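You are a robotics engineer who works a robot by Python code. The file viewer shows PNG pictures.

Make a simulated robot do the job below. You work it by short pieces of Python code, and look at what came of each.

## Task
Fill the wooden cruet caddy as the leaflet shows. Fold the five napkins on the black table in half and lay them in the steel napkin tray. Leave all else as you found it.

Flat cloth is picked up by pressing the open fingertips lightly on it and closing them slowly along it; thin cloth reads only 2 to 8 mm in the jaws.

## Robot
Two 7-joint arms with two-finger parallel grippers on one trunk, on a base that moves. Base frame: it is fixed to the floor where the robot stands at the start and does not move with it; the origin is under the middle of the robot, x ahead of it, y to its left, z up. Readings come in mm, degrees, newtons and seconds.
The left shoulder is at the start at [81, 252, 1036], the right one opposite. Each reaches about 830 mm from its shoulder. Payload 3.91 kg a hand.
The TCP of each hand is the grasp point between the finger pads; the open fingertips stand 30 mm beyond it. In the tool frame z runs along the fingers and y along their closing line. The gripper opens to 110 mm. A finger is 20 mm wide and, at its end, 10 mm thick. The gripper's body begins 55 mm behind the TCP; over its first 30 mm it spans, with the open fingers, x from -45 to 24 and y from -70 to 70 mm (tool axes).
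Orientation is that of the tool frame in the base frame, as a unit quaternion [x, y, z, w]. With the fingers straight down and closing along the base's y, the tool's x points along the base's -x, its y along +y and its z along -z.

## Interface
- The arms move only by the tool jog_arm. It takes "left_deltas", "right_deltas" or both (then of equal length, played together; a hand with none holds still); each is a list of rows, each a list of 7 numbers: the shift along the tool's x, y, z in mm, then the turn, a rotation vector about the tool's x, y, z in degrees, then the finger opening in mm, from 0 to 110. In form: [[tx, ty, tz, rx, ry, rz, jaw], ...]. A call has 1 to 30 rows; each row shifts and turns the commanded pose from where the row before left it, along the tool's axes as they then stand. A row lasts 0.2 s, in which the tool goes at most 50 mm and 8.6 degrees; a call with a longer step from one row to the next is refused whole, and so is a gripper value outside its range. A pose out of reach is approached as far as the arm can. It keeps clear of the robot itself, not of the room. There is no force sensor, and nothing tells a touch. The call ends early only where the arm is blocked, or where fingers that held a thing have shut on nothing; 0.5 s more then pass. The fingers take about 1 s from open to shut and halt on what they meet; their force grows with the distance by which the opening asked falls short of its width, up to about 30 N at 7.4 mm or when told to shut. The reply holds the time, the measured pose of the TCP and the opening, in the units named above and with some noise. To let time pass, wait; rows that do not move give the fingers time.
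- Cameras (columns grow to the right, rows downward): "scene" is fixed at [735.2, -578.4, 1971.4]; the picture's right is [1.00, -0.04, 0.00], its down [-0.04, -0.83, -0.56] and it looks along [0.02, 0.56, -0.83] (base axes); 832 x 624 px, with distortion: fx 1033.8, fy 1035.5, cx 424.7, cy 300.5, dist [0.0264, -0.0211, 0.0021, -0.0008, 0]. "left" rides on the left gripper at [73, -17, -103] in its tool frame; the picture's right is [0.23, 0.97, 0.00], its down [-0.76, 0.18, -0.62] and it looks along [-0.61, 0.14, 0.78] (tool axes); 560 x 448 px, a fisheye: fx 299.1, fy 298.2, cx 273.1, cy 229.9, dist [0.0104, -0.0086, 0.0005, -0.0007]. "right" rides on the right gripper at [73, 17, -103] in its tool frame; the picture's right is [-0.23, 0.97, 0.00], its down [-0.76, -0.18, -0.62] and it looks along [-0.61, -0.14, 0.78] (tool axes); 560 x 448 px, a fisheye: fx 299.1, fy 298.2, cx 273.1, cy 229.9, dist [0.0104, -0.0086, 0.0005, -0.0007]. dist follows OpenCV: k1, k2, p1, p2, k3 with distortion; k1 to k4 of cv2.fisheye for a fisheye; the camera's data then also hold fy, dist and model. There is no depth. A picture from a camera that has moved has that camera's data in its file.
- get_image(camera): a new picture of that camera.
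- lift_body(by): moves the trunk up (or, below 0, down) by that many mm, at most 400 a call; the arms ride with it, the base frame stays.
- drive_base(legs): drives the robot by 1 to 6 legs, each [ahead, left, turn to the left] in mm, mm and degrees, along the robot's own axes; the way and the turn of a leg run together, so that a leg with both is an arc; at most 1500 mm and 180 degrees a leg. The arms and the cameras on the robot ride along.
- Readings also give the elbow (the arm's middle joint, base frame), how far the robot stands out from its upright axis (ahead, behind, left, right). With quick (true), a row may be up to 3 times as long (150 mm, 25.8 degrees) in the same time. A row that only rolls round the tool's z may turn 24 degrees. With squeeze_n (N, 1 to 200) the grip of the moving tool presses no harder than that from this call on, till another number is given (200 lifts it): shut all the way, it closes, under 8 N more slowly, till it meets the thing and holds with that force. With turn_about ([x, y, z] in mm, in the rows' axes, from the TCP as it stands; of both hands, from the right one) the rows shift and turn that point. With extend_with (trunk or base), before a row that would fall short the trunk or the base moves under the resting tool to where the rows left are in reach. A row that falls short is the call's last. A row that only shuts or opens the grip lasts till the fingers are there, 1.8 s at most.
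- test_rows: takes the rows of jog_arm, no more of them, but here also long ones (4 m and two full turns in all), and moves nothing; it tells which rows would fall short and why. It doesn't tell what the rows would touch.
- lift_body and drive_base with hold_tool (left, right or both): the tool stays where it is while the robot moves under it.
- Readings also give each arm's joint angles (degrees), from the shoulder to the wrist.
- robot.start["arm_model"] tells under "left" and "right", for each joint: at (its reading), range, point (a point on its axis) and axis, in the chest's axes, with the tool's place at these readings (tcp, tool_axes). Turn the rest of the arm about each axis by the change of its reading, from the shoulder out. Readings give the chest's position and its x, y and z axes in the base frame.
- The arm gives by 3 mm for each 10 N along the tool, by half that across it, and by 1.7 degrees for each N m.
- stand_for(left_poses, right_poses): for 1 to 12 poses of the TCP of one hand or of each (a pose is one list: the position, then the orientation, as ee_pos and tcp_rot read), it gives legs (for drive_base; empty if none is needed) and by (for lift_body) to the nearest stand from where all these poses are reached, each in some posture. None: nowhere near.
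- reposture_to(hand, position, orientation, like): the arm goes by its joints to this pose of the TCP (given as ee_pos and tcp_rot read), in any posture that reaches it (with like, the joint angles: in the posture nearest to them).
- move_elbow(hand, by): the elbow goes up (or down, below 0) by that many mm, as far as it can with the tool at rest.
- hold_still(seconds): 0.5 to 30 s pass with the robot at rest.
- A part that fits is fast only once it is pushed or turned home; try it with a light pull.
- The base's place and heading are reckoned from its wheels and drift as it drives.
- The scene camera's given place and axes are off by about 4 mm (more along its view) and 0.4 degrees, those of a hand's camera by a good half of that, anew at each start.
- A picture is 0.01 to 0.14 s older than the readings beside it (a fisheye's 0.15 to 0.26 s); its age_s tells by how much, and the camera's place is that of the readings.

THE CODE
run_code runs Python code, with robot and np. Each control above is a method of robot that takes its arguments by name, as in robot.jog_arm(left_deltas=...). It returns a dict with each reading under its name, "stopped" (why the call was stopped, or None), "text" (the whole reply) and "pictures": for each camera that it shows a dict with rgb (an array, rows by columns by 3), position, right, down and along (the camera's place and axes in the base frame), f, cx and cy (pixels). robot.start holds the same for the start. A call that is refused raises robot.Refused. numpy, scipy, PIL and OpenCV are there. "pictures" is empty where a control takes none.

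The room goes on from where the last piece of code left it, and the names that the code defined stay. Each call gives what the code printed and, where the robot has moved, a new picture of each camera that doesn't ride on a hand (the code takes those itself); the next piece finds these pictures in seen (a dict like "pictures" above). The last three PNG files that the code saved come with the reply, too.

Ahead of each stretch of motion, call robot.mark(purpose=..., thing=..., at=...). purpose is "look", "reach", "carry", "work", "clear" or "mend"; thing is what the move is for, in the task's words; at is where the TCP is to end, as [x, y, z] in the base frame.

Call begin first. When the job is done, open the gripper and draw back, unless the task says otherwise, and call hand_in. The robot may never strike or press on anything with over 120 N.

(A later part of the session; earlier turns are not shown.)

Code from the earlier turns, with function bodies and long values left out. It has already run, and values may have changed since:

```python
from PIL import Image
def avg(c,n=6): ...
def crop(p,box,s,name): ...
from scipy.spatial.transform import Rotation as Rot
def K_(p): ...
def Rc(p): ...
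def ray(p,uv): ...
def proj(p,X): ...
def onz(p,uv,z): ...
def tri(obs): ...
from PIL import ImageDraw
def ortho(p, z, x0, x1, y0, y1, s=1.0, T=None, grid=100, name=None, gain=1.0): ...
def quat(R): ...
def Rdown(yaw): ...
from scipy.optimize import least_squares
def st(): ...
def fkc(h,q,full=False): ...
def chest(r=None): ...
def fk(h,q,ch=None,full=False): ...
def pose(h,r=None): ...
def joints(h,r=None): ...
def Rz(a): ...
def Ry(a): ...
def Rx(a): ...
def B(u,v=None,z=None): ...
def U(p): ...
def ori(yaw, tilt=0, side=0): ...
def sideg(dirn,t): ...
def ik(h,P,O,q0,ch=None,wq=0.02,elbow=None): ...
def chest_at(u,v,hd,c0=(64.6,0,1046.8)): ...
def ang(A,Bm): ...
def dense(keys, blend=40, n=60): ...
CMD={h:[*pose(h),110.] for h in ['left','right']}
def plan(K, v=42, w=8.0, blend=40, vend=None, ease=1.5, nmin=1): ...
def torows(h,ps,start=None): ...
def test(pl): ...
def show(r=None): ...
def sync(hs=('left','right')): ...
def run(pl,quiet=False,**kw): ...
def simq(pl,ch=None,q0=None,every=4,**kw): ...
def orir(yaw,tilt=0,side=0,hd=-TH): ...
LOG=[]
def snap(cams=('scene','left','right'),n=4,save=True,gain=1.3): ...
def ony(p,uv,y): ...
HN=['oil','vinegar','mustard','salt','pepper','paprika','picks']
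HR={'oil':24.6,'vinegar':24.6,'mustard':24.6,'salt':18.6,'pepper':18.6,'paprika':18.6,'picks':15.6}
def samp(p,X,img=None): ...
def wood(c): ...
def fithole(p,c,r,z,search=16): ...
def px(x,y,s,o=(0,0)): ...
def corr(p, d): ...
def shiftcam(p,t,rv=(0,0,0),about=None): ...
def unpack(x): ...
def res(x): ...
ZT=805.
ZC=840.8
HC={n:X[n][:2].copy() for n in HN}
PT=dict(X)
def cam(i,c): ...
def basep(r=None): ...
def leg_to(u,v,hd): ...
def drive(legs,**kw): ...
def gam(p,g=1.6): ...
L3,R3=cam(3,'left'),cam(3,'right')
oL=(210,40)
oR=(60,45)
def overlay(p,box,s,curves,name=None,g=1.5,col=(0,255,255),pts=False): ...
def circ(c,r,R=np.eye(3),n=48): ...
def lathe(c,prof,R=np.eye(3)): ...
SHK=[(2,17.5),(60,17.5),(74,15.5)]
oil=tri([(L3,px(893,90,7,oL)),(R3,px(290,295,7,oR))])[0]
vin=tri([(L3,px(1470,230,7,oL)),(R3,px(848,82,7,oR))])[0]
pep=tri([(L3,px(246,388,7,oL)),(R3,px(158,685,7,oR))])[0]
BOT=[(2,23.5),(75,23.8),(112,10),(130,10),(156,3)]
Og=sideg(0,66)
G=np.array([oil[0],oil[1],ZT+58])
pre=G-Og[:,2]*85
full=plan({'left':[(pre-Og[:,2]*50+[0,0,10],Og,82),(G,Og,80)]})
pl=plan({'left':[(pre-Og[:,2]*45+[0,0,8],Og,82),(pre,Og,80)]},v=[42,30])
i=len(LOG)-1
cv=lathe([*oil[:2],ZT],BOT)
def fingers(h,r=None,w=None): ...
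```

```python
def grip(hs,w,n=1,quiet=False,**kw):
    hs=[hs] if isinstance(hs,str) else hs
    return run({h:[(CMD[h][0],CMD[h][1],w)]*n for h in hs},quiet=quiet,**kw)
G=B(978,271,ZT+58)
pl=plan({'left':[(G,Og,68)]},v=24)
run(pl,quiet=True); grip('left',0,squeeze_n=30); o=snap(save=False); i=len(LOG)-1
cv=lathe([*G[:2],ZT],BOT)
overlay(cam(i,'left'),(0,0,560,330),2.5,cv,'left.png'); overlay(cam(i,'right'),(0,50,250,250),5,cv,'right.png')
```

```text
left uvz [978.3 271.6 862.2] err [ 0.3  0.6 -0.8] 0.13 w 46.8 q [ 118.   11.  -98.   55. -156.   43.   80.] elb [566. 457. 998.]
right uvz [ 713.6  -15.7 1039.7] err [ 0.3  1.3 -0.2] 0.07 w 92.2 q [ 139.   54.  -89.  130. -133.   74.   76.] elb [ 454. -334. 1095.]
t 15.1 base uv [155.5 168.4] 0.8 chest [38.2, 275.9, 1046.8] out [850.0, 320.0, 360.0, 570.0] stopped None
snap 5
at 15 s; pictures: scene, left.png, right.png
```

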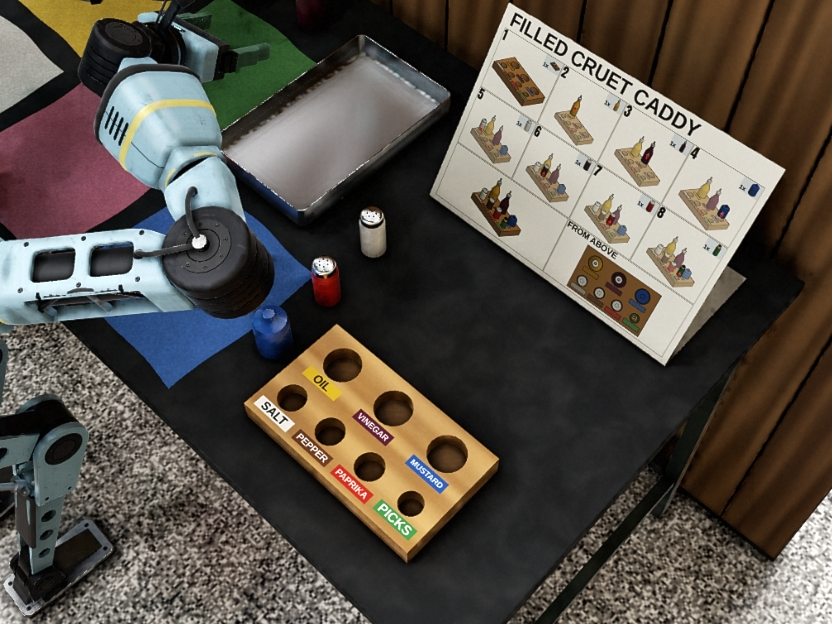

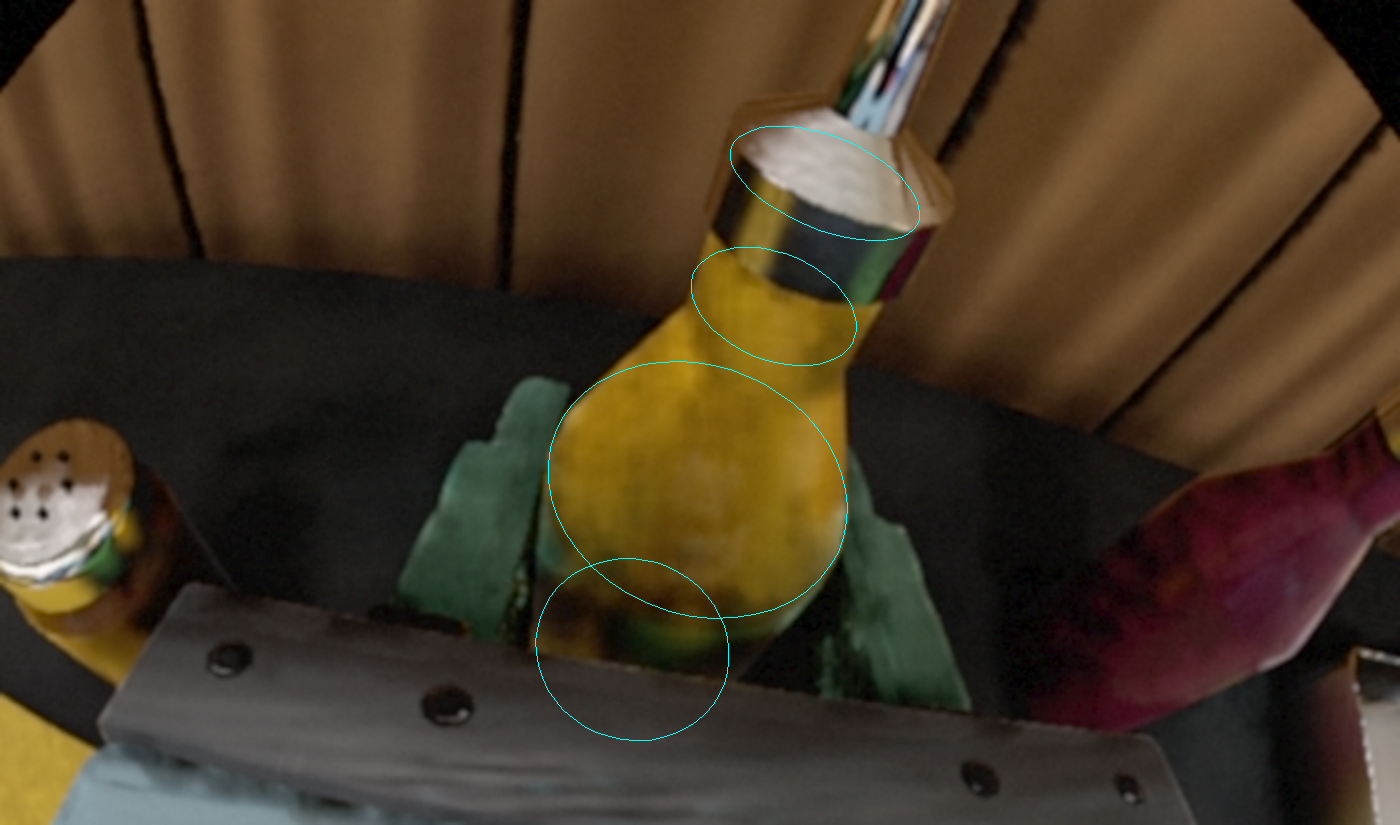

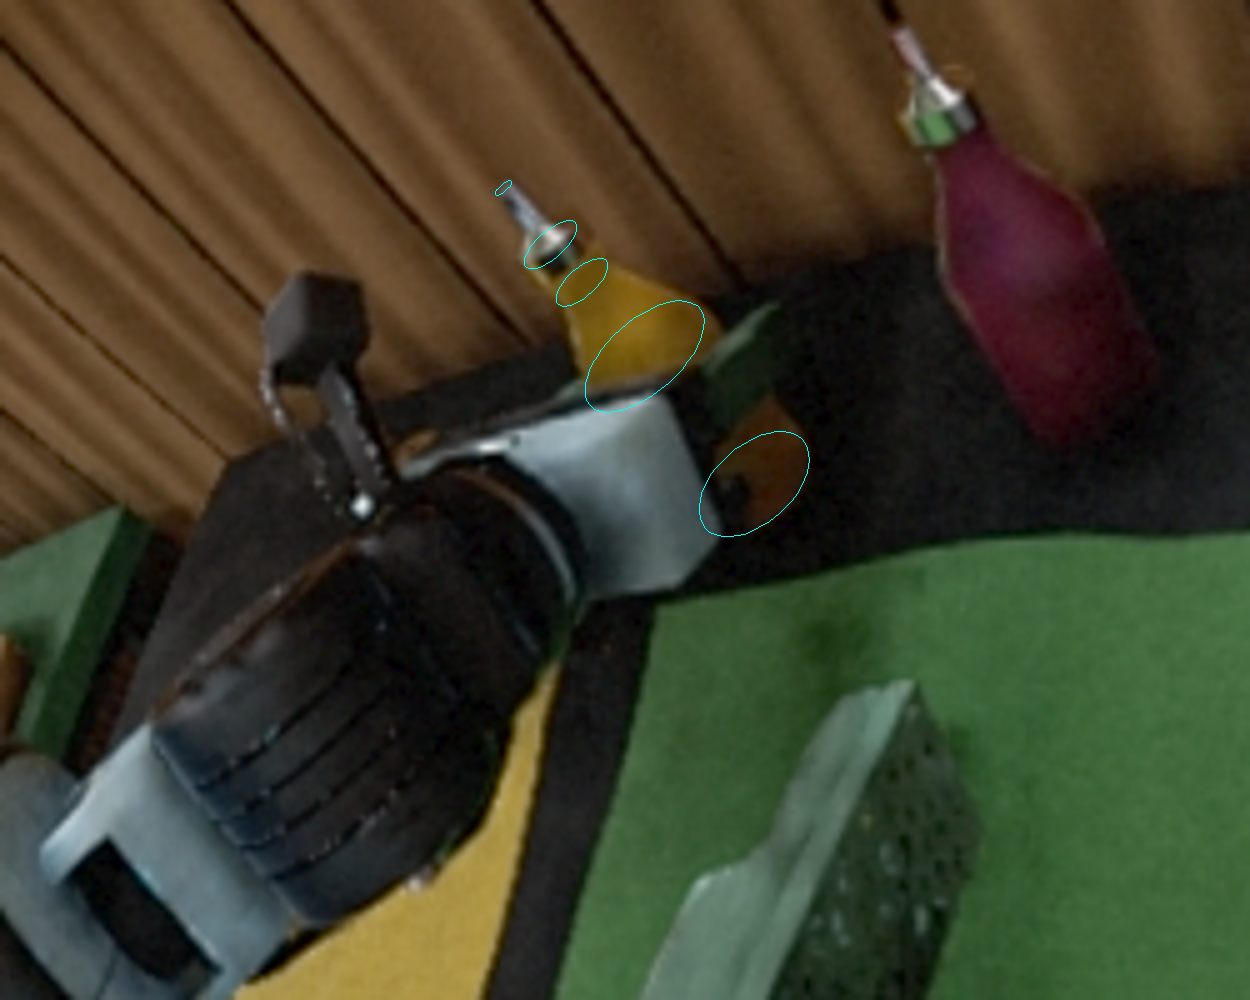

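```python
GRASP={'oil':(5,'left')}
Ov=sideg(6,66); Gv=B(991,135.5,ZT+58); pre=Gv-Ov[:,2]*85
pr=CMD['right']
K={'left':[(G+B(-8,0,50),Og,0),(B(860,320,975),Og,0),(B(770,365,1000),Og,0)],
   'right':[(pr[0]+B(20,15,-15),pr[1],90),(pre-Ov[:,2]*50+[0,0,20],Ov,82),(pre,Ov,80)]}
pl=plan(K,v=[25,40,30]); ok=test(pl); simq(pl)
if ok:
    robot.mark(purpose='reach',thing='vinegar bottle',at=Gv.round().tolist())
    run(pl); o=snap(save=False); i=len(LOG)-1
    cv=lathe([*Gv[:2],ZT],BOT)
    overlay(cam(i,'left'),(0,0,560,330),2.5,cv,'left.png'); overlay(cam(i,'right'),(0,0,560,330),2.5,cv,'right.png')
```

```text
12 rows: every row is in reach
left 0 [977. 271. 871.] [ 119.   11.  -98.   56. -155.   44.   80.] 0.0 elb [ 566.  460. 1002.]
left 4 [921. 293. 941.] [ 126.   24.  -97.   80. -152.   57.   80.] 0.0 elb [ 551.  530. 1045.]
left 8 [828. 336. 984.] [ 131.   39.  -95.  107. -149.   69.   83.] 0.0 elb [ 510.  609. 1070.]
left 11 [ 770.  365. 1000.] [ 134.   48.  -94.  121. -148.   74.   83.] 0.0 elb [ 476.  649. 1077.]
right 0 [ 717.  -15. 1037.] [ 139.   54.  -89.  130. -133.   74.   76.] 0.0 elb [ 456. -332. 1094.]
right 4 [794.  54. 986.] [ 131.   38.  -93.  113. -146.   71.   81.] 0.0 elb [ 522. -259. 1071.]
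right 8 [885. 124. 923.] [ 124.   20.  -96.   86. -155.   61.   83.] 0.0 elb [ 565. -164. 1032.]
right 11 [914. 127. 898.] [ 121.   16.  -97.   77. -157.   55.   83.] 0.0 elb [ 569. -143. 1017.]
left uvz [770.7 365.  999.7] err [ 0.7  0.  -0.3] 0.1 w 46.8 q [ 136.   48.  -96.  121. -147.   73.   84.] elb [ 475.  649. 1083.]
right uvz [913.9 128.3 897. ] err [ 0.1  0.9 -0.6] 0.34 w 80.3 q [ 121.   16.  -96.   77. -157.   55.   82.] elb [ 569. -144. 1016.]
t 18.1 base uv [155.5 168.4] 0.8 chest [38.3, 275.9, 1047.1] out [790.0, 320.0, 540.0, 380.0] stopped None
snap 6
at 18 s; pictures: scene, left.png, right.png
```

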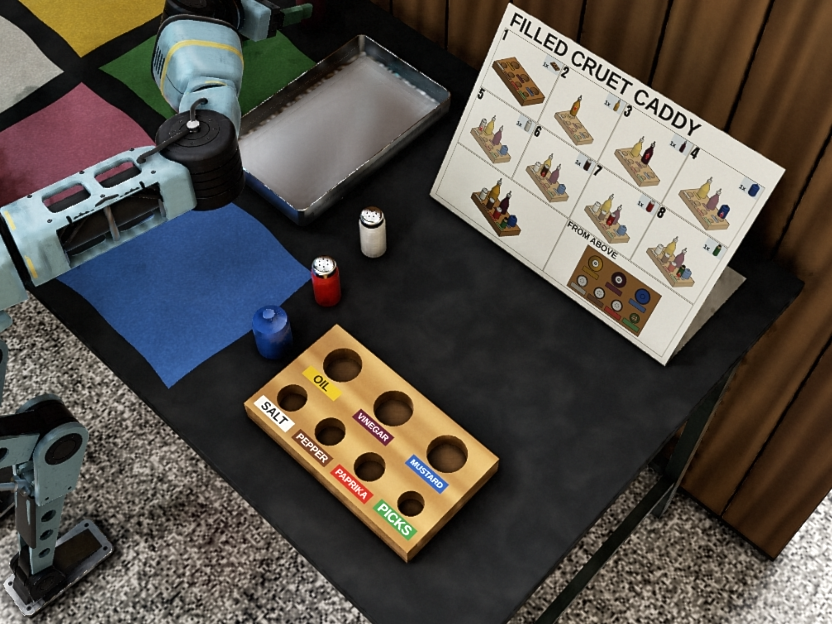

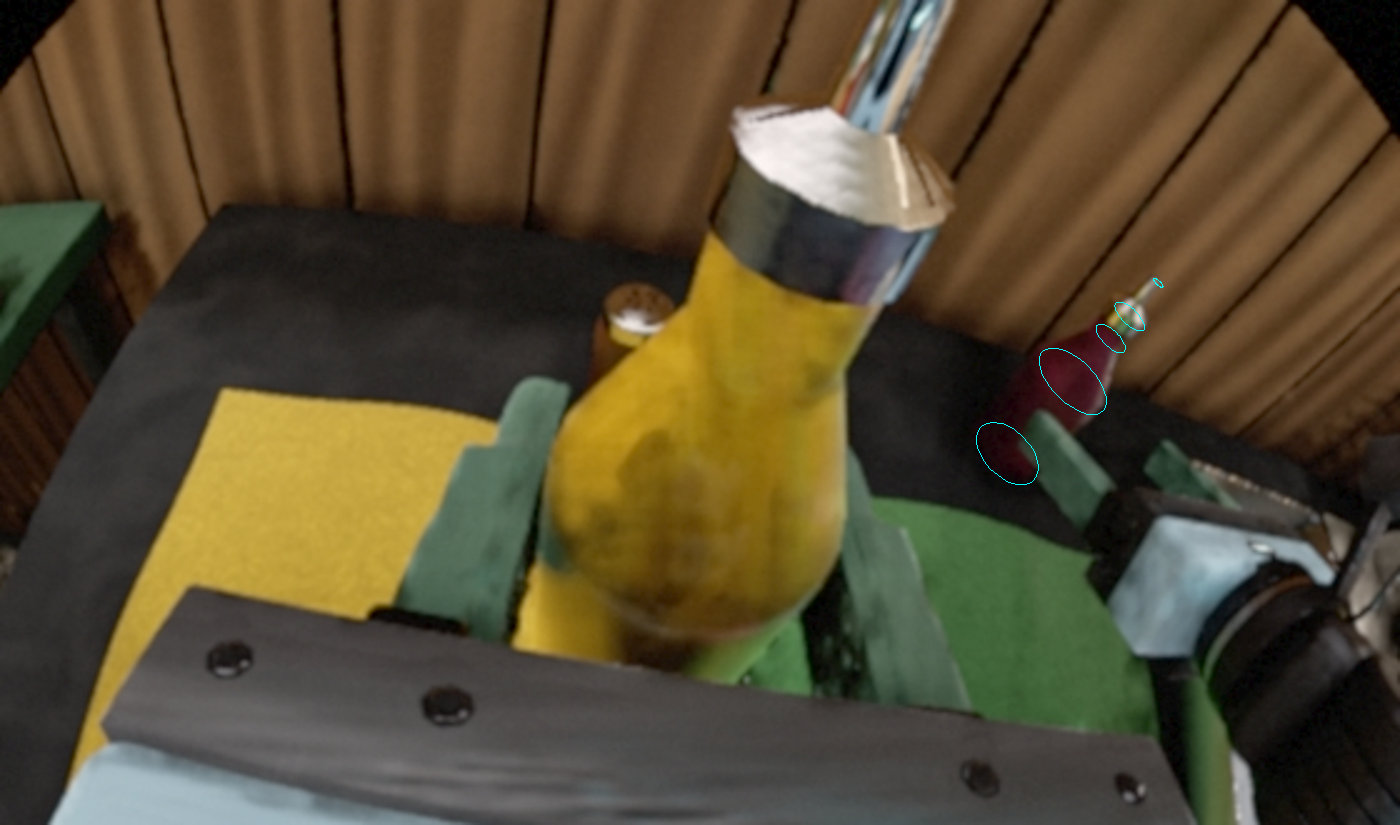

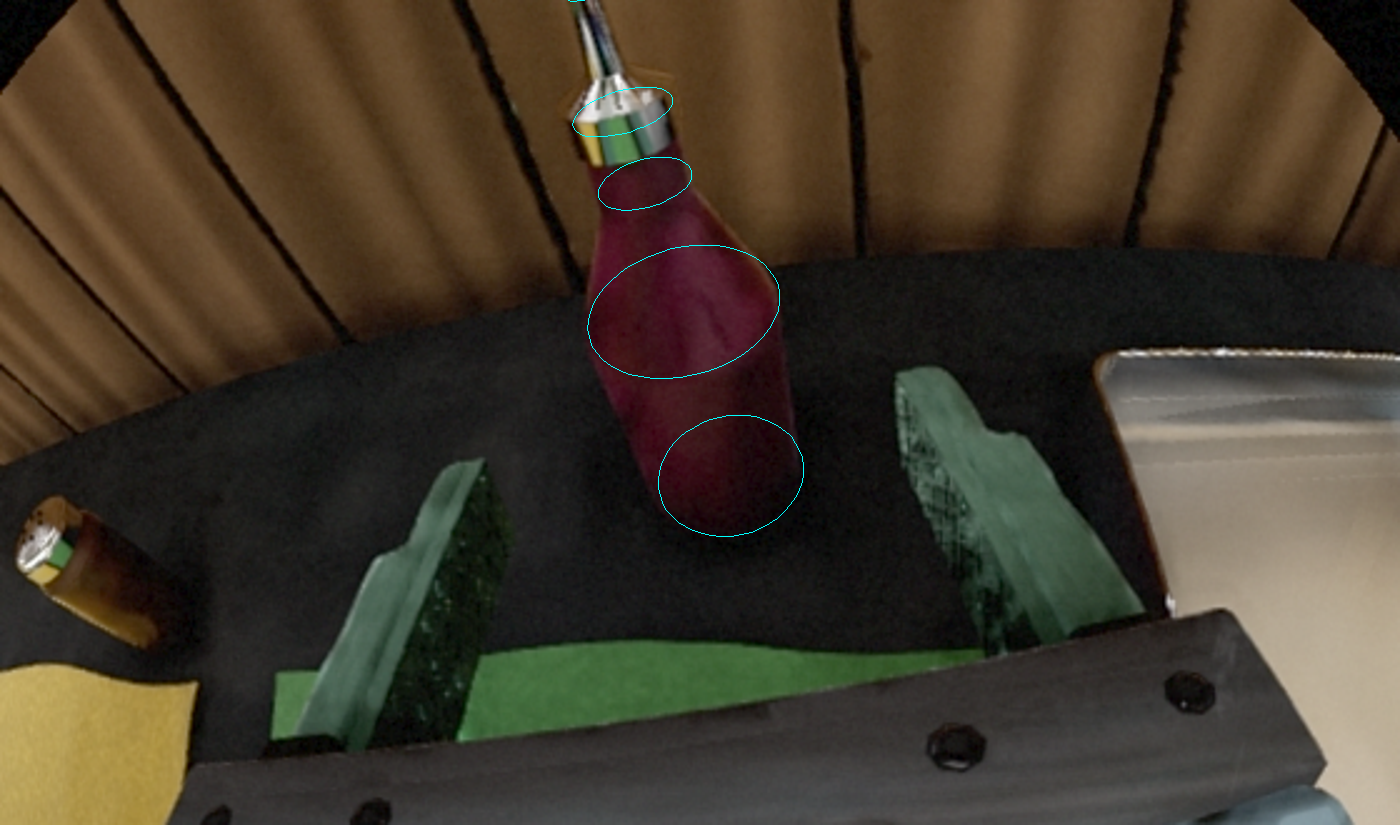

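```python
Gv=B(990.5,135,ZT+58)
pl=plan({'right':[(Gv,Ov,68)]},v=24)
if test(pl):
    run(pl,quiet=True); grip('right',0,squeeze_n=30); o=snap(save=False); GRASP['vinegar']=(len(LOG)-1,'right')
    overlay(cam(len(LOG)-1,'right'),(0,0,560,330),2.5,lathe([*Gv[:2],ZT],BOT),'right.png')
    robot.mark(purpose='carry',thing='oil and vinegar bottles',at=B(660,-240,1000).round().tolist())
    pl=plan({'right':[(Gv+B(-8,0,50),Ov,0),(B(870,70,975),Ov,0),(B(770,-20,1000),Ov,0)]},v=[25,40,35])
    if st()['right_width']>40 and test(pl): run(pl)
print(U(onz(cam(2,'left'),[(450,5),(500,50),(556,100)],0)),U(onz(cam(2,'left'),[(450,5),(500,50),(556,100)],700)))
ch=chest_at(40,-440,0)
for h,P,O,q in [('left',B(543.6,-402.8,875),sideg(0,66),[136,48,-96,121,-147,73,84]),('left',B(543.6,-402.8,875),sideg(-15,66),[136,48,-96,121,-147,73,84]),('right',B(542.5,-493,875),sideg(0,66),[136,48,-96,121,-147,73,84])]:
    q,e=ik(h,P,O,np.array(q,float),ch); print(h,q,e,U(fk(h,q,ch,True)[2][[1,3,5]]).round().tolist())
```

```text
6 rows: every row is in reach
left uvz [770.9 365.  999.5] err [ 0.9  0.  -0.5] 0.19 w 46.8 q [ 136.   47.  -96.  121. -147.   73.   84.] elb [ 475.  649. 1083.]
right uvz [990.9 136.1 862.5] err [ 0.4  1.1 -0.5] 0.17 w 47.2 q [ 116.    2.  -96.   42. -153.   37.   72.] elb [572. -60. 990.]
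t 20.8 base uv [155.5 168.4] 0.8 chest [38.2, 275.9, 1047.1] out [870.0, 320.0, 540.0, 310.0] stopped None
snap 7
11 rows: every row is in reach
left uvz [770.5 365.2 999.4] err [ 0.5  0.2 -0.6] 0.21 w 46.8 q [ 136.   48.  -96.  121. -147.   73.   84.] elb [ 475.  649. 1083.]
right uvz [770.6 -18.3 999.7] err [ 0.6  1.7 -0.3] 0.38 w 47.2 q [ 134.   51.  -94.  122. -147.   68.   80.] elb [ 473. -319. 1074.]
t 23.4 base uv [155.5 168.4] 0.8 chest [38.4, 276.2, 1047.0] out [650.0, 320.0, 540.0, 560.0] stopped None
[[ 1481.9 -6346.8     0. ]
 [  288.4 -5961.2     0. ]
 [-1179.2 -6652.4     0. ]] [[  893.4 -2617.1   700. ]
 [  423.2 -2465.1   700. ]
 [ -155.  -2737.4   700. ]]
left [ 120.    18.8 -103.2  127.2 -164.   103.9  106.9] 0.01063665644394292 [[121.0, -188.0, 1036.0], [445.0, -108.0, 1007.0], [370.0, -403.0, 952.0]]
left [ 138.    20.9 -120.9  131.7 -164.    82.2  117.2] 0.06577927269639332 [[121.0, -188.0, 1036.0], [435.0, -93.0, 1100.0], [376.0, -358.0, 952.0]]
right [ 121.3   21.5 -104.6  129.4 -164.   102.9  107.8] 0.011388635603408881 [[121.0, -692.0, 1036.0], [441.0, -787.0, 1014.0], [369.0, -493.0, 952.0]]
at 23 s; pictures: scene, right.png
```

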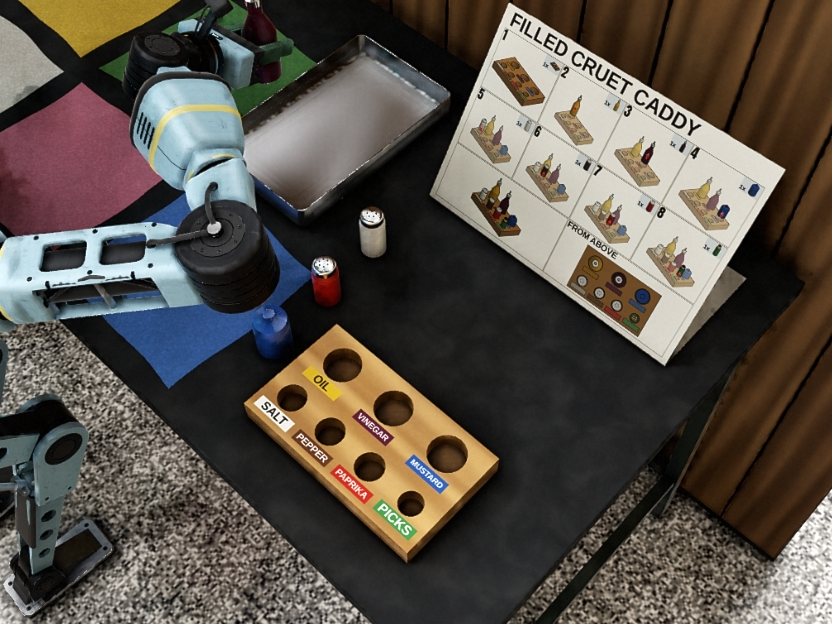

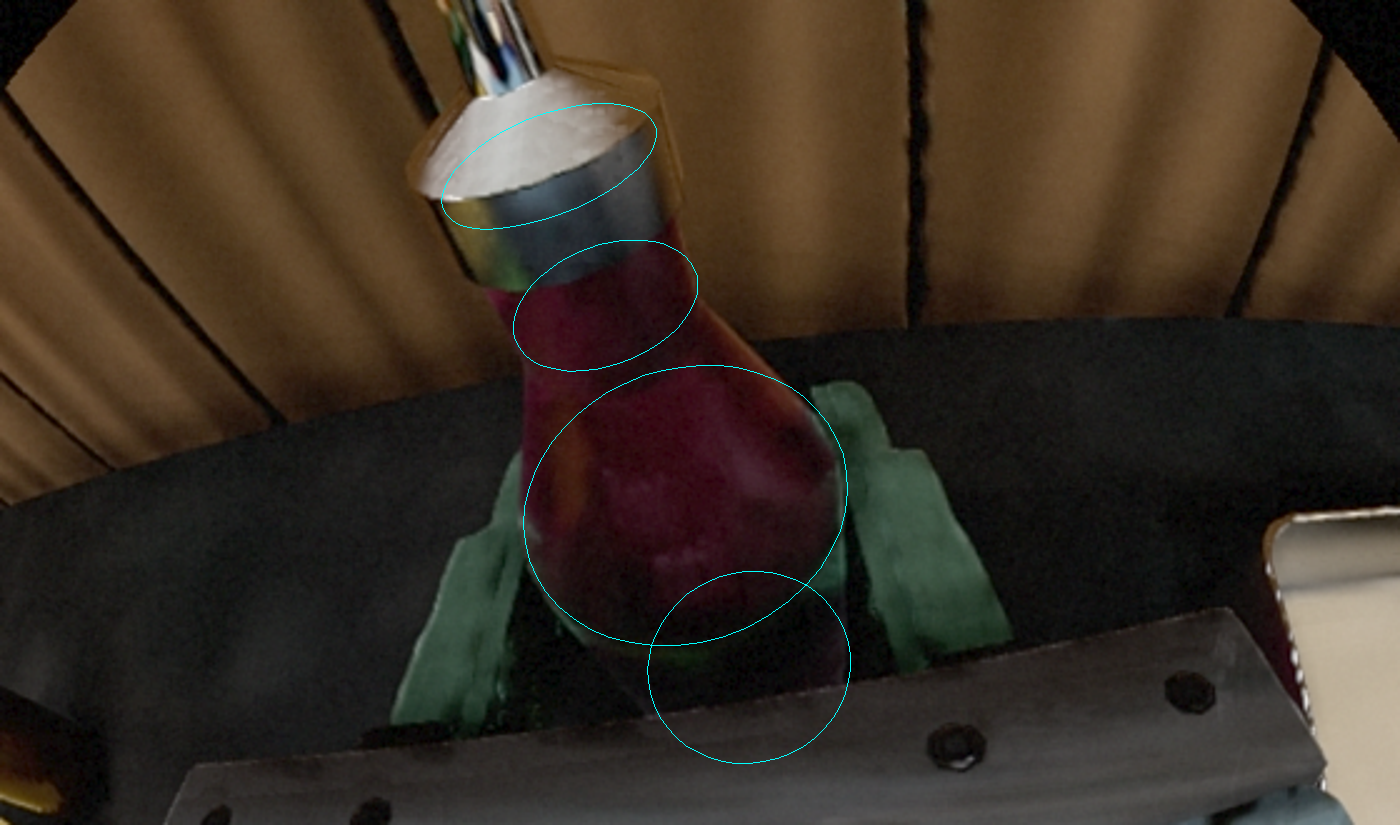

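```python
lg=leg_to(-30,-460,0); print(lg)
robot.mark(purpose='carry',thing='oil and vinegar bottles',at=B(585,-272,1000).round().tolist())
r=drive([lg]); o=snap()
```

```text
[-189.9, -627.1, -0.8]
left uvz [ 586.2 -274.4  999.1] err [0. 0. 0.] 0.0 w 46.8 q [ 136.   48.  -96.  121. -147.   73.   84.] elb [ 295.   13. 1083.]
right uvz [ 581.2 -657.8  999.7] err [0. 0. 0.] 0.0 w 47.2 q [ 134.   51.  -94.  122. -147.   68.   79.] elb [ 281. -955. 1074.]
t 29.5 base uv [ -34.  -461.9] 0.0 chest [351.0, -303.8, 1046.9] out [650.0, 320.0, 540.0, 560.0] stopped None
snap 8
at 29 s; pictures: scene, left.png, right.png
```

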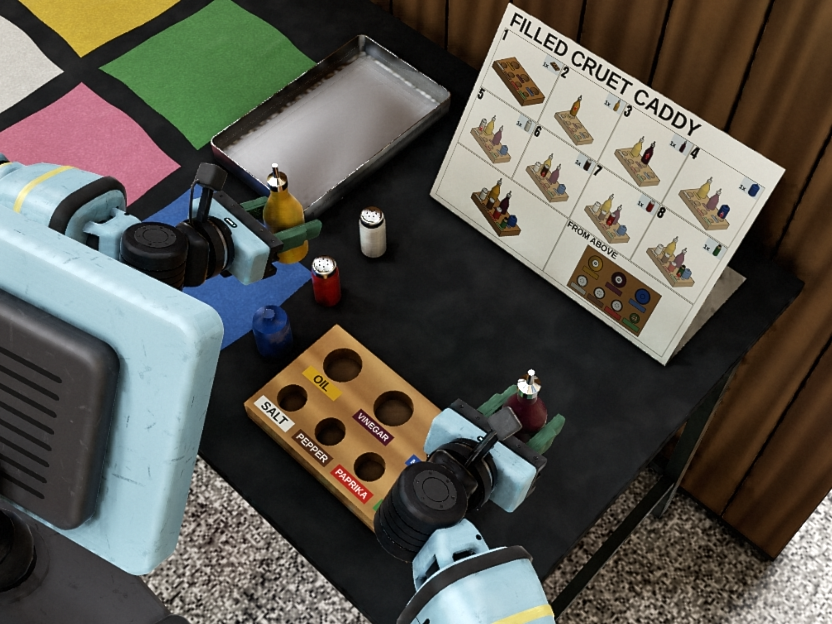

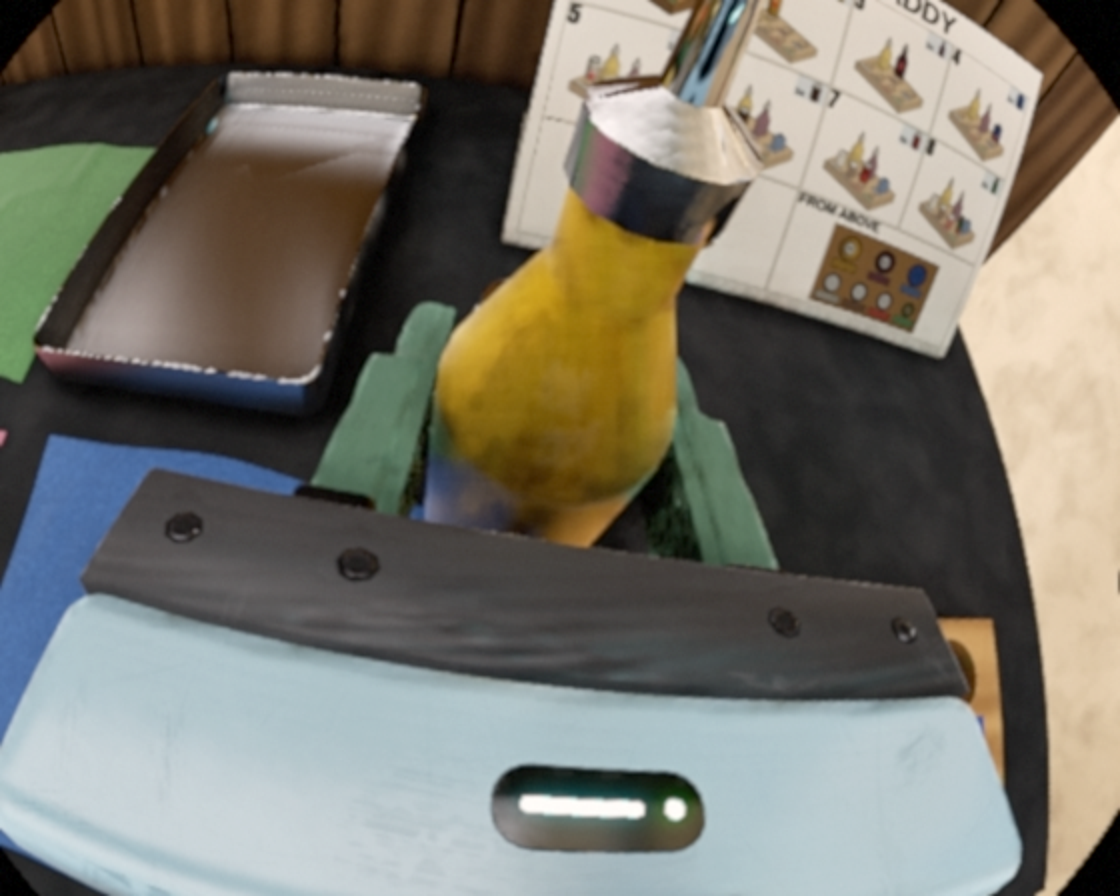

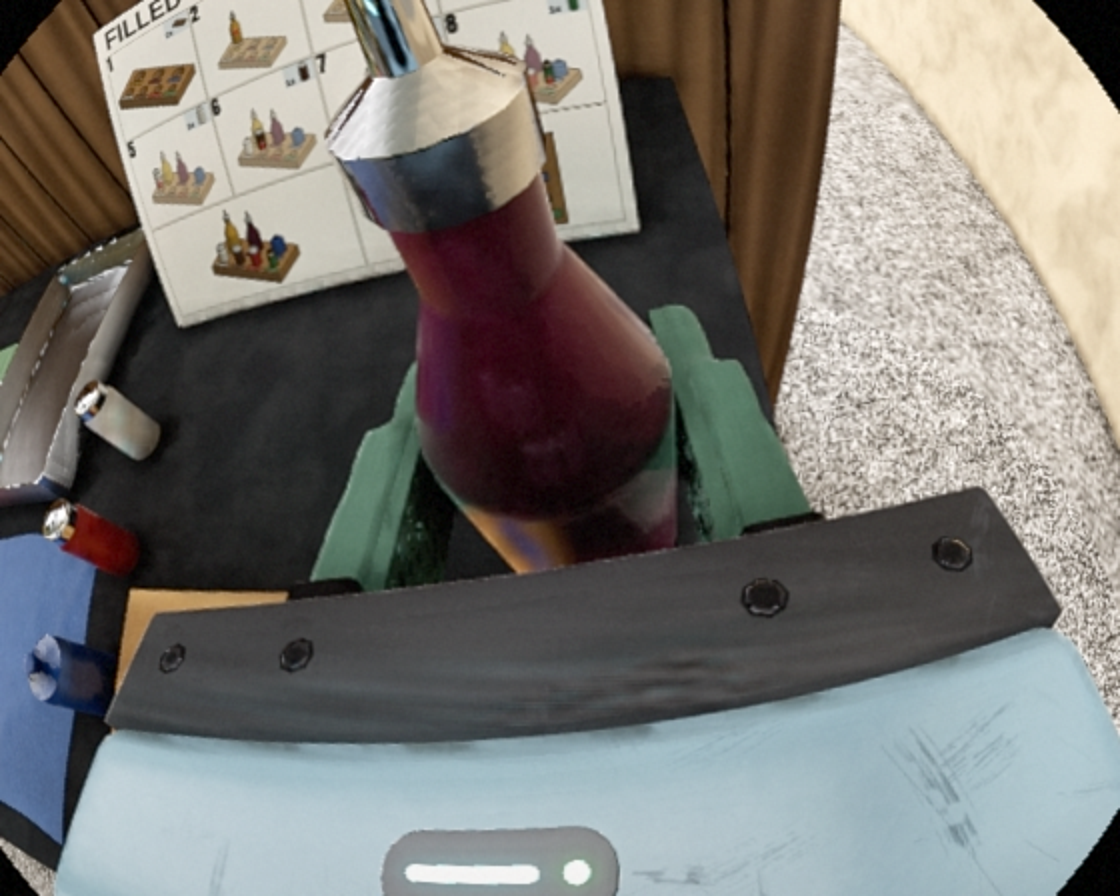

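```python
SW=cam(0,'scene')
for n,uv in [('cFL',px(560,73,5.5,(235,310))),('cFR',px(1455,817,5.5,(235,310))),('cNR',px(948,1333,5.5,(235,310))),('cNL',px(47,513,5.5,(235,310)))]:
    PT[n]=onz(SW,uv,ZC)[0]; print(n,U(PT[n]))
L8,R8=cam(8,'left'),cam(8,'right')
for p,lst in [(L8,[('lfL',502,241),('lfR',943,359),('bC',49,436),('gA',22,381),('cFR',992,619)]),(R8,[('lfL',182,327),('lfR',641,231),('cFL',130,589)])]:
    for n,x,y in lst: print(n,U(onz(p,px(x,y,2),PT[n][2])[0]-PT[n]))
HELD={}
def hold(n,i,h,base):
    P,R=pose(h,LOG[i]['r']); HELD[h]=(R.T@(np.array(base)-P),R.T)
def heldpose(h,r=None):
    P,R=pose(h,r); return P+R@HELD[h][0],R@HELD[h][1]
hold('oil',5,'left',[*G[:2],ZT]); hold('vin',7,'right',[*Gv[:2],ZT])
BOT=[(0,23.6),(75,23.6),(108,11),(132,11.5),(156,2.5)]
S8=cam(8,'scene')
b,R=heldpose('left'); overlay(S8,(235,150,345,280),8,lathe(b,BOT,R)+fingers('left'),'a.png')
b,R=heldpose('right'); overlay(S8,(460,355,580,485),8,lathe(b,BOT,R)+fingers('right'),'b.png')
```

```text
cFL [ 582.7 -352.5  840.8]
cFR [ 579.4 -632.6  840.8]
cNR [ 420.  -630.8  840.8]
cNL [ 422.  -351.6  840.8]
lfL [ 8.6 16.7  0. ]
lfR [16.9 16.6  0. ]
bC [ 0.3 11.7  0. ]
gA [ 1.2 12.2  0. ]
cFR [16.3  9.4  0. ]
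lfL [ 8.9 13.5  0. ]
lfR [13.7 13.2  0. ]
cFL [ 9.3 10.4  0. ]
at 29 s; pictures: a.png, b.png
```

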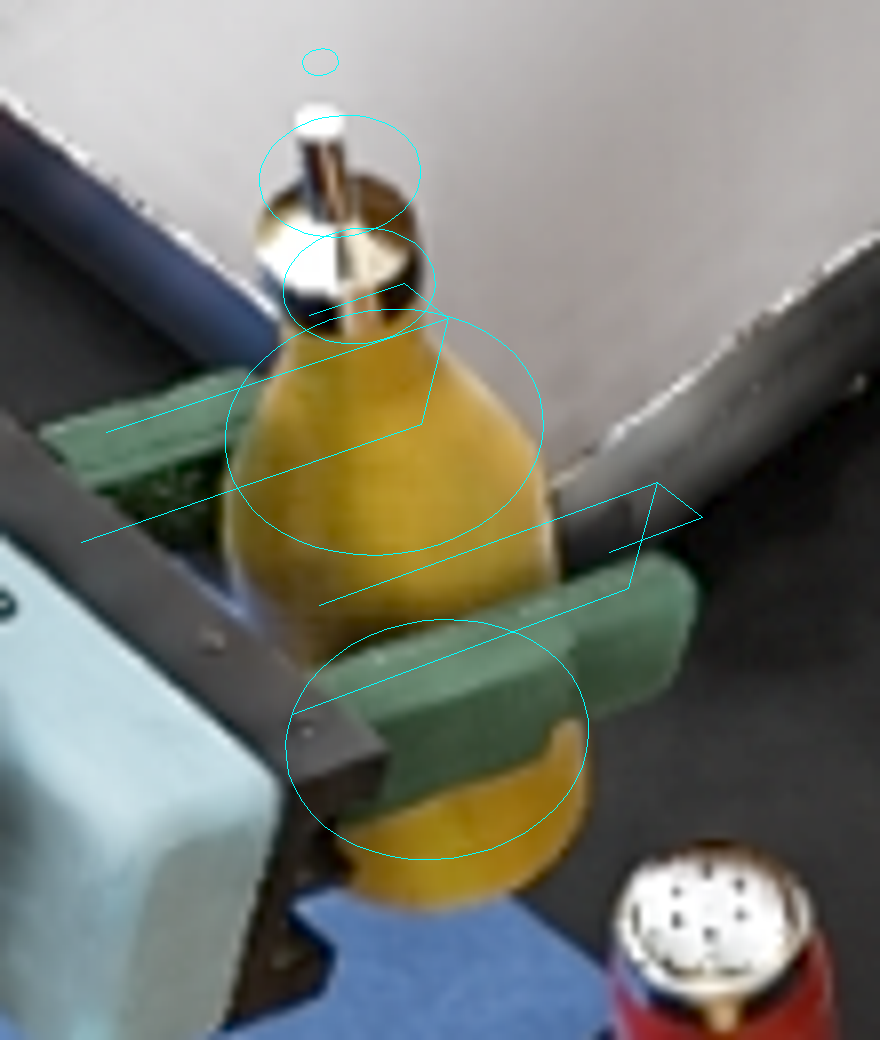

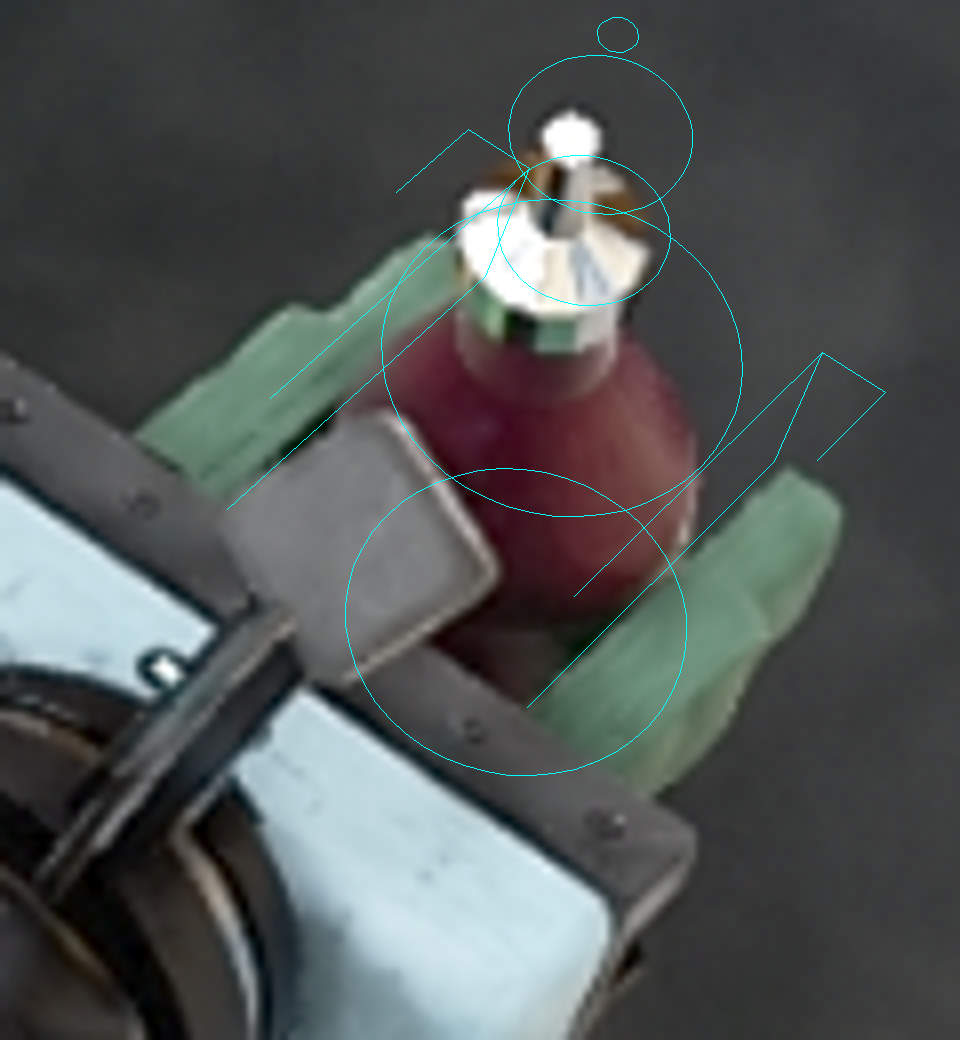

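```python
def tcp_for(h,base,O): return np.array(base)-O@HELD[h][0]
DR=B(9,9.5,0)
hO=np.array([*HC['oil'],ZC])+DR
Og=sideg(-5,66); T=tcp_for('left',hO+[0,0,9],Og)
K={'left':[(T+B(0,15,65),Og,0),(T,Og,0)],'right':[(B(530,-645,965),sideg(15,66),0),(B(510,-635,935),sideg(20,66),0)]}
pl=plan(K,v=[36,20]); ok=test(pl); simq(pl)
if ok:
    robot.mark(purpose='carry',thing='oil bottle',at=(T-[0,0,33]).round().tolist())
    run(pl); o=snap(n=8)
```

```text
8 rows: every row is in reach
left 0 [ 583. -285.  996.] [ 135.   46.  -96.  121. -148.   74.   85.] 0.0 elb [ 300.    8. 1083.]
left 4 [ 553. -382.  948.] [ 130.   32.  -99.  122. -155.   83.   95.] 0.0 elb [ 350.  -63. 1064.]
left 7 [ 553. -393.  907.] [ 126.   29. -102.  120. -161.   83.   98.] 0.0 elb [ 358.  -75. 1040.]
right 0 [ 576. -657.  996.] [ 133.   52.  -94.  123. -147.   67.   79.] 0.0 elb [ 278. -957. 1072.]
right 4 [ 523. -641.  954.] [ 129.   58.  -96.  134. -154.   60.   80.] 0.0 elb [ 252. -981. 1050.]
right 7 [ 510. -635.  935.] [ 126.   59.  -97.  136. -158.   58.   80.] 0.0 elb [ 247. -985. 1039.]
left uvz [ 553.  -392.   907.5] err [0.1 0.7 0.5] 0.23 w 46.8 q [ 126.   29. -102.  120. -161.   83.   98.] elb [ 356.  -74. 1041.]
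right uvz [ 509.6 -635.5  935. ] err [-0.4 -0.5  0. ] 0.22 w 47.2 q [ 126.   59.  -97.  136. -158.   58.   80.] elb [ 247. -986. 1039.]
t 32.2 base uv [ -34.1 -462.1] 0.0 chest [350.8, -304.4, 1047.8] out [610.0, 320.0, 460.0, 590.0] stopped None
snap 9
at 32 s; pictures: scene, left.png, right.png
```

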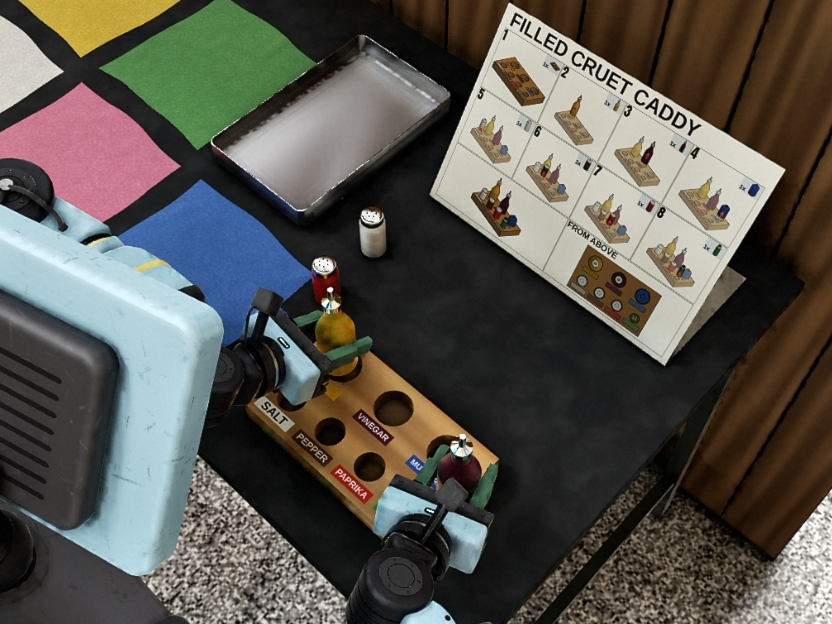

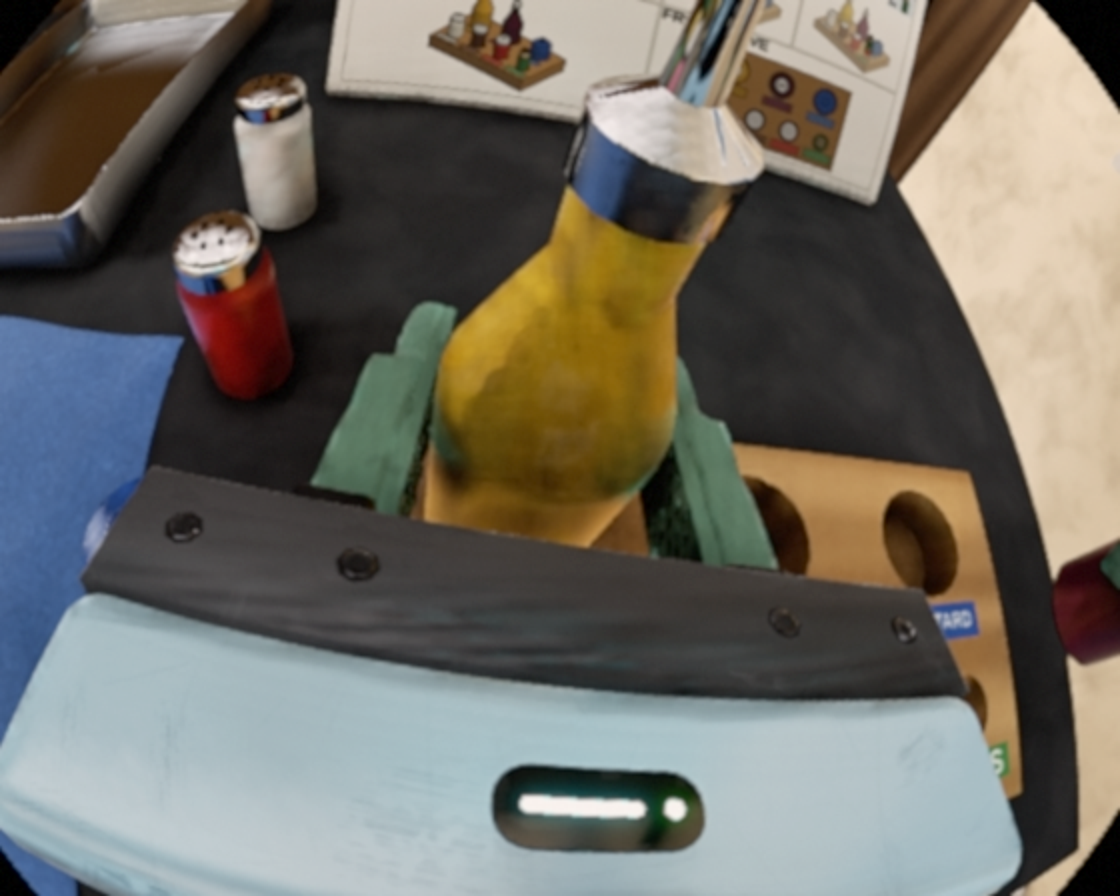

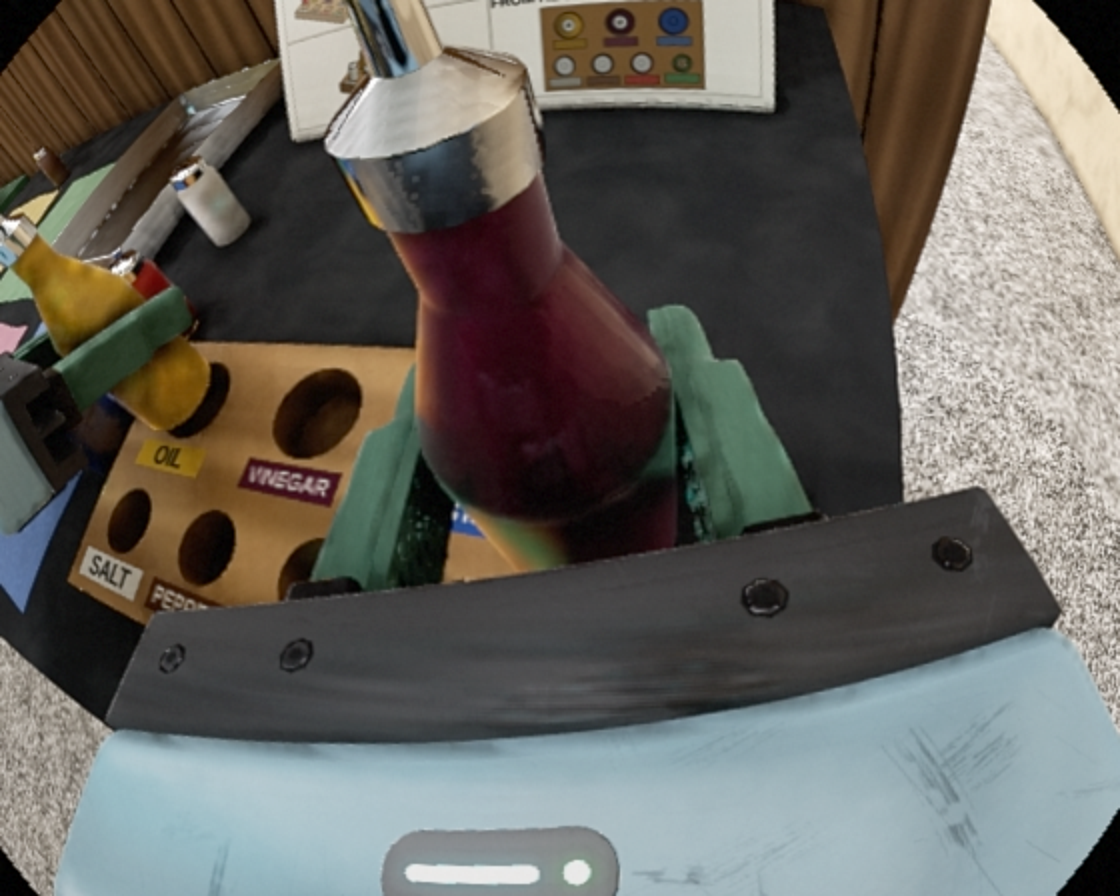

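```python
def holepts(p,c,r,z,thr=25):
    a=np.radians(np.arange(0,360,6)); E=np.c_[np.cos(a),np.sin(a)]
    rr=np.arange(r-3.6,r+3.61,.2); X=np.array(c)+rr[None,:,None]*E[:,None,:]
    s=samp(p,np.concatenate([X,np.full(X.shape[:-1]+(1,),z)],-1)); I=s[...,0]
    lo=I[:,:4].mean(1); hi=I[:,-4:].mean(1); o=s[:,-3]; n=s[:,2]
    ok=(o[:,0]>1.12*o[:,1])&(o[:,1]>1.2*o[:,2])&(o[:,0]<2.1*o[:,1])&(hi-lo>thr)&(hi>1.4*lo)&(n[:,1]<n[:,0]*.9+3)&(n[:,2]<n[:,0]*.7+4)
    pts=[]
    for k in np.where(ok)[0]:
        m=(lo[k]+hi[k])/2; j=np.where((I[k,:-1]<m)&(I[k,1:]>=m))[0]
        if len(j): j=j[-1]; pts.append([*(c+E[k]*(rr[j]+.2*(m-I[k,j])/(I[k,j+1]-I[k,j]))),z])
    return proj(p,pts) if pts else np.zeros((0,2))
HRt={n:HR[n]+.15 for n in HN}
def locate(p,holes,dr,marks=(),rot=-1.0,verbose=True):
    # returns camera in world frame; dr = told - world near the caddy
    about=np.array([*HC['vinegar'],ZC])
    mk=lambda x: shiftcam(p,x[:3],x[3:6],about+dr)
    x0=np.r_[-dr,0,0,rot,0]; x=x0.copy()
    for it in range(3):
        q=mk(x); E={n:holepts(q,HC[n],HRt[n],ZC) for n in holes}
        def f(x):
            q=mk(x); e=[(x[:2]-x0[:2])/10,[x[2]/3],x[3:5]/.35,[(x[5]-rot)/.8,x[6]/.5]]
            for n,uv in E.items():
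                if len(uv): e.append((np.linalg.norm(onz(q,uv,ZC)[:,:2]-HC[n],axis=1)-HRt[n]-x[6])/.4)
            for n,uv in marks: e.append((proj(q,PT[n])[0]-uv)/1.0)
            return np.concatenate(e)
        s=least_squares(f,x,loss='soft_l1',f_scale=1.5); x=s.x
    if verbose: print('cam shift uv',U(x[:3]).round(2).tolist(),'rot',[round(a,2) for a in x[3:6]],'bias',round(x[6],2),{n:len(v) for n,v in E.items()},'rms',round(np.sqrt(np.mean(s.fun**2)),2))
    q=mk(x); q['x']=x; q['about']=about+dr; return q
def toworld(q,P):
    x=q['x']; Q=Rot.from_rotvec(np.radians(x[3:6])).as_matrix(); return q['about']+Q@(np.array(P)-q['about'])+x[:3]
def totold(q,P):
    x=q['x']; Q=Rot.from_rotvec(np.radians(x[3:6])).as_matrix(); return q['about']+Q.T@(np.array(P)-x[:3]-q['about'])
def holes3(): return [circ([*HC[n],ZC],HRt[n]) for n in HN]+[np.array([PT[k] for k in ['cFL','cFR','cNR','cNL','cFL']])[[i,i+1]][0]+np.linspace(0,1,20)[:,None]*np.diff(np.array([PT[k] for k in ['cFL','cFR','cNR','cNL','cFL']])[[i,i+1]],axis=0) for i in range(4)]
def sides(p,b,r,h0,h1,R=np.eye(3),n=12):
    ax=R[:,2]; d=p['position']-b; d=d-ax*(d@ax); D=np.linalg.norm(d); e=d/D; t=np.cross(ax,e); c=r/D; s=np.sqrt(1-c*c)
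    return [b+r*(c*e+k*s*t)+np.linspace(h0,h1,n)[:,None]*ax for k in (1,-1)]
S9=cam(9,'scene')
R9=locate(cam(9,'right'),['vinegar','salt','pepper'],DR,[('lfL',px(294,141,2)),('lfR',px(776,111,2)),('cNL',px(69,581,2))])
L9=locate(cam(9,'left'),['mustard','vinegar'],DR,[('lfL',px(326,94,2)),('lfR',px(873,205,2)),('cFR',px(971,471,2)),('bB',px(183,337,2))])
bt,Rb=heldpose('left'); print('told',U(bt),'via L',U(toworld(L9,bt)),'via R',U(toworld(R9,bt)),'hole',U([*HC['oil'],ZC]))
b=np.array([*HC['oil'],ZC+9])
def col(p,b,r=23.6,h=75): return sides(p,b,r,0,h)+[circ(b,r)]
overlay(S9,(295,280,395,395),11,holes3()+col(S9,b)+[b[None]+[0,0,156]],'a.png')
overlay(R9,(0,100,190,310),6.5,holes3()+col(R9,b),'b.png')
overlay(L9,(180,120,530,410),4,holes3()+col(L9,b),'c.png')
```

```text
cam shift uv [-12.43, -5.66, 0.17] rot [np.float64(-0.14), np.float64(-0.04), np.float64(-1.16)] bias -0.0 {'vinegar': 60, 'salt': 60, 'pepper': 60} rms 0.57
cam shift uv [-13.54, -8.05, 1.17] rot [np.float64(-0.22), np.float64(-0.05), np.float64(-1.47)] bias -0.13 {'mustard': 51, 'vinegar': 21} rms 0.44
told [ 552.5 -392.7  850.3] via L [ 541.3 -400.8  851.2] via R [ 541.9 -398.4  850.3] hole [ 543.6 -402.8  840.8]
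at 32 s; pictures: a.png, b.png, c.png
```

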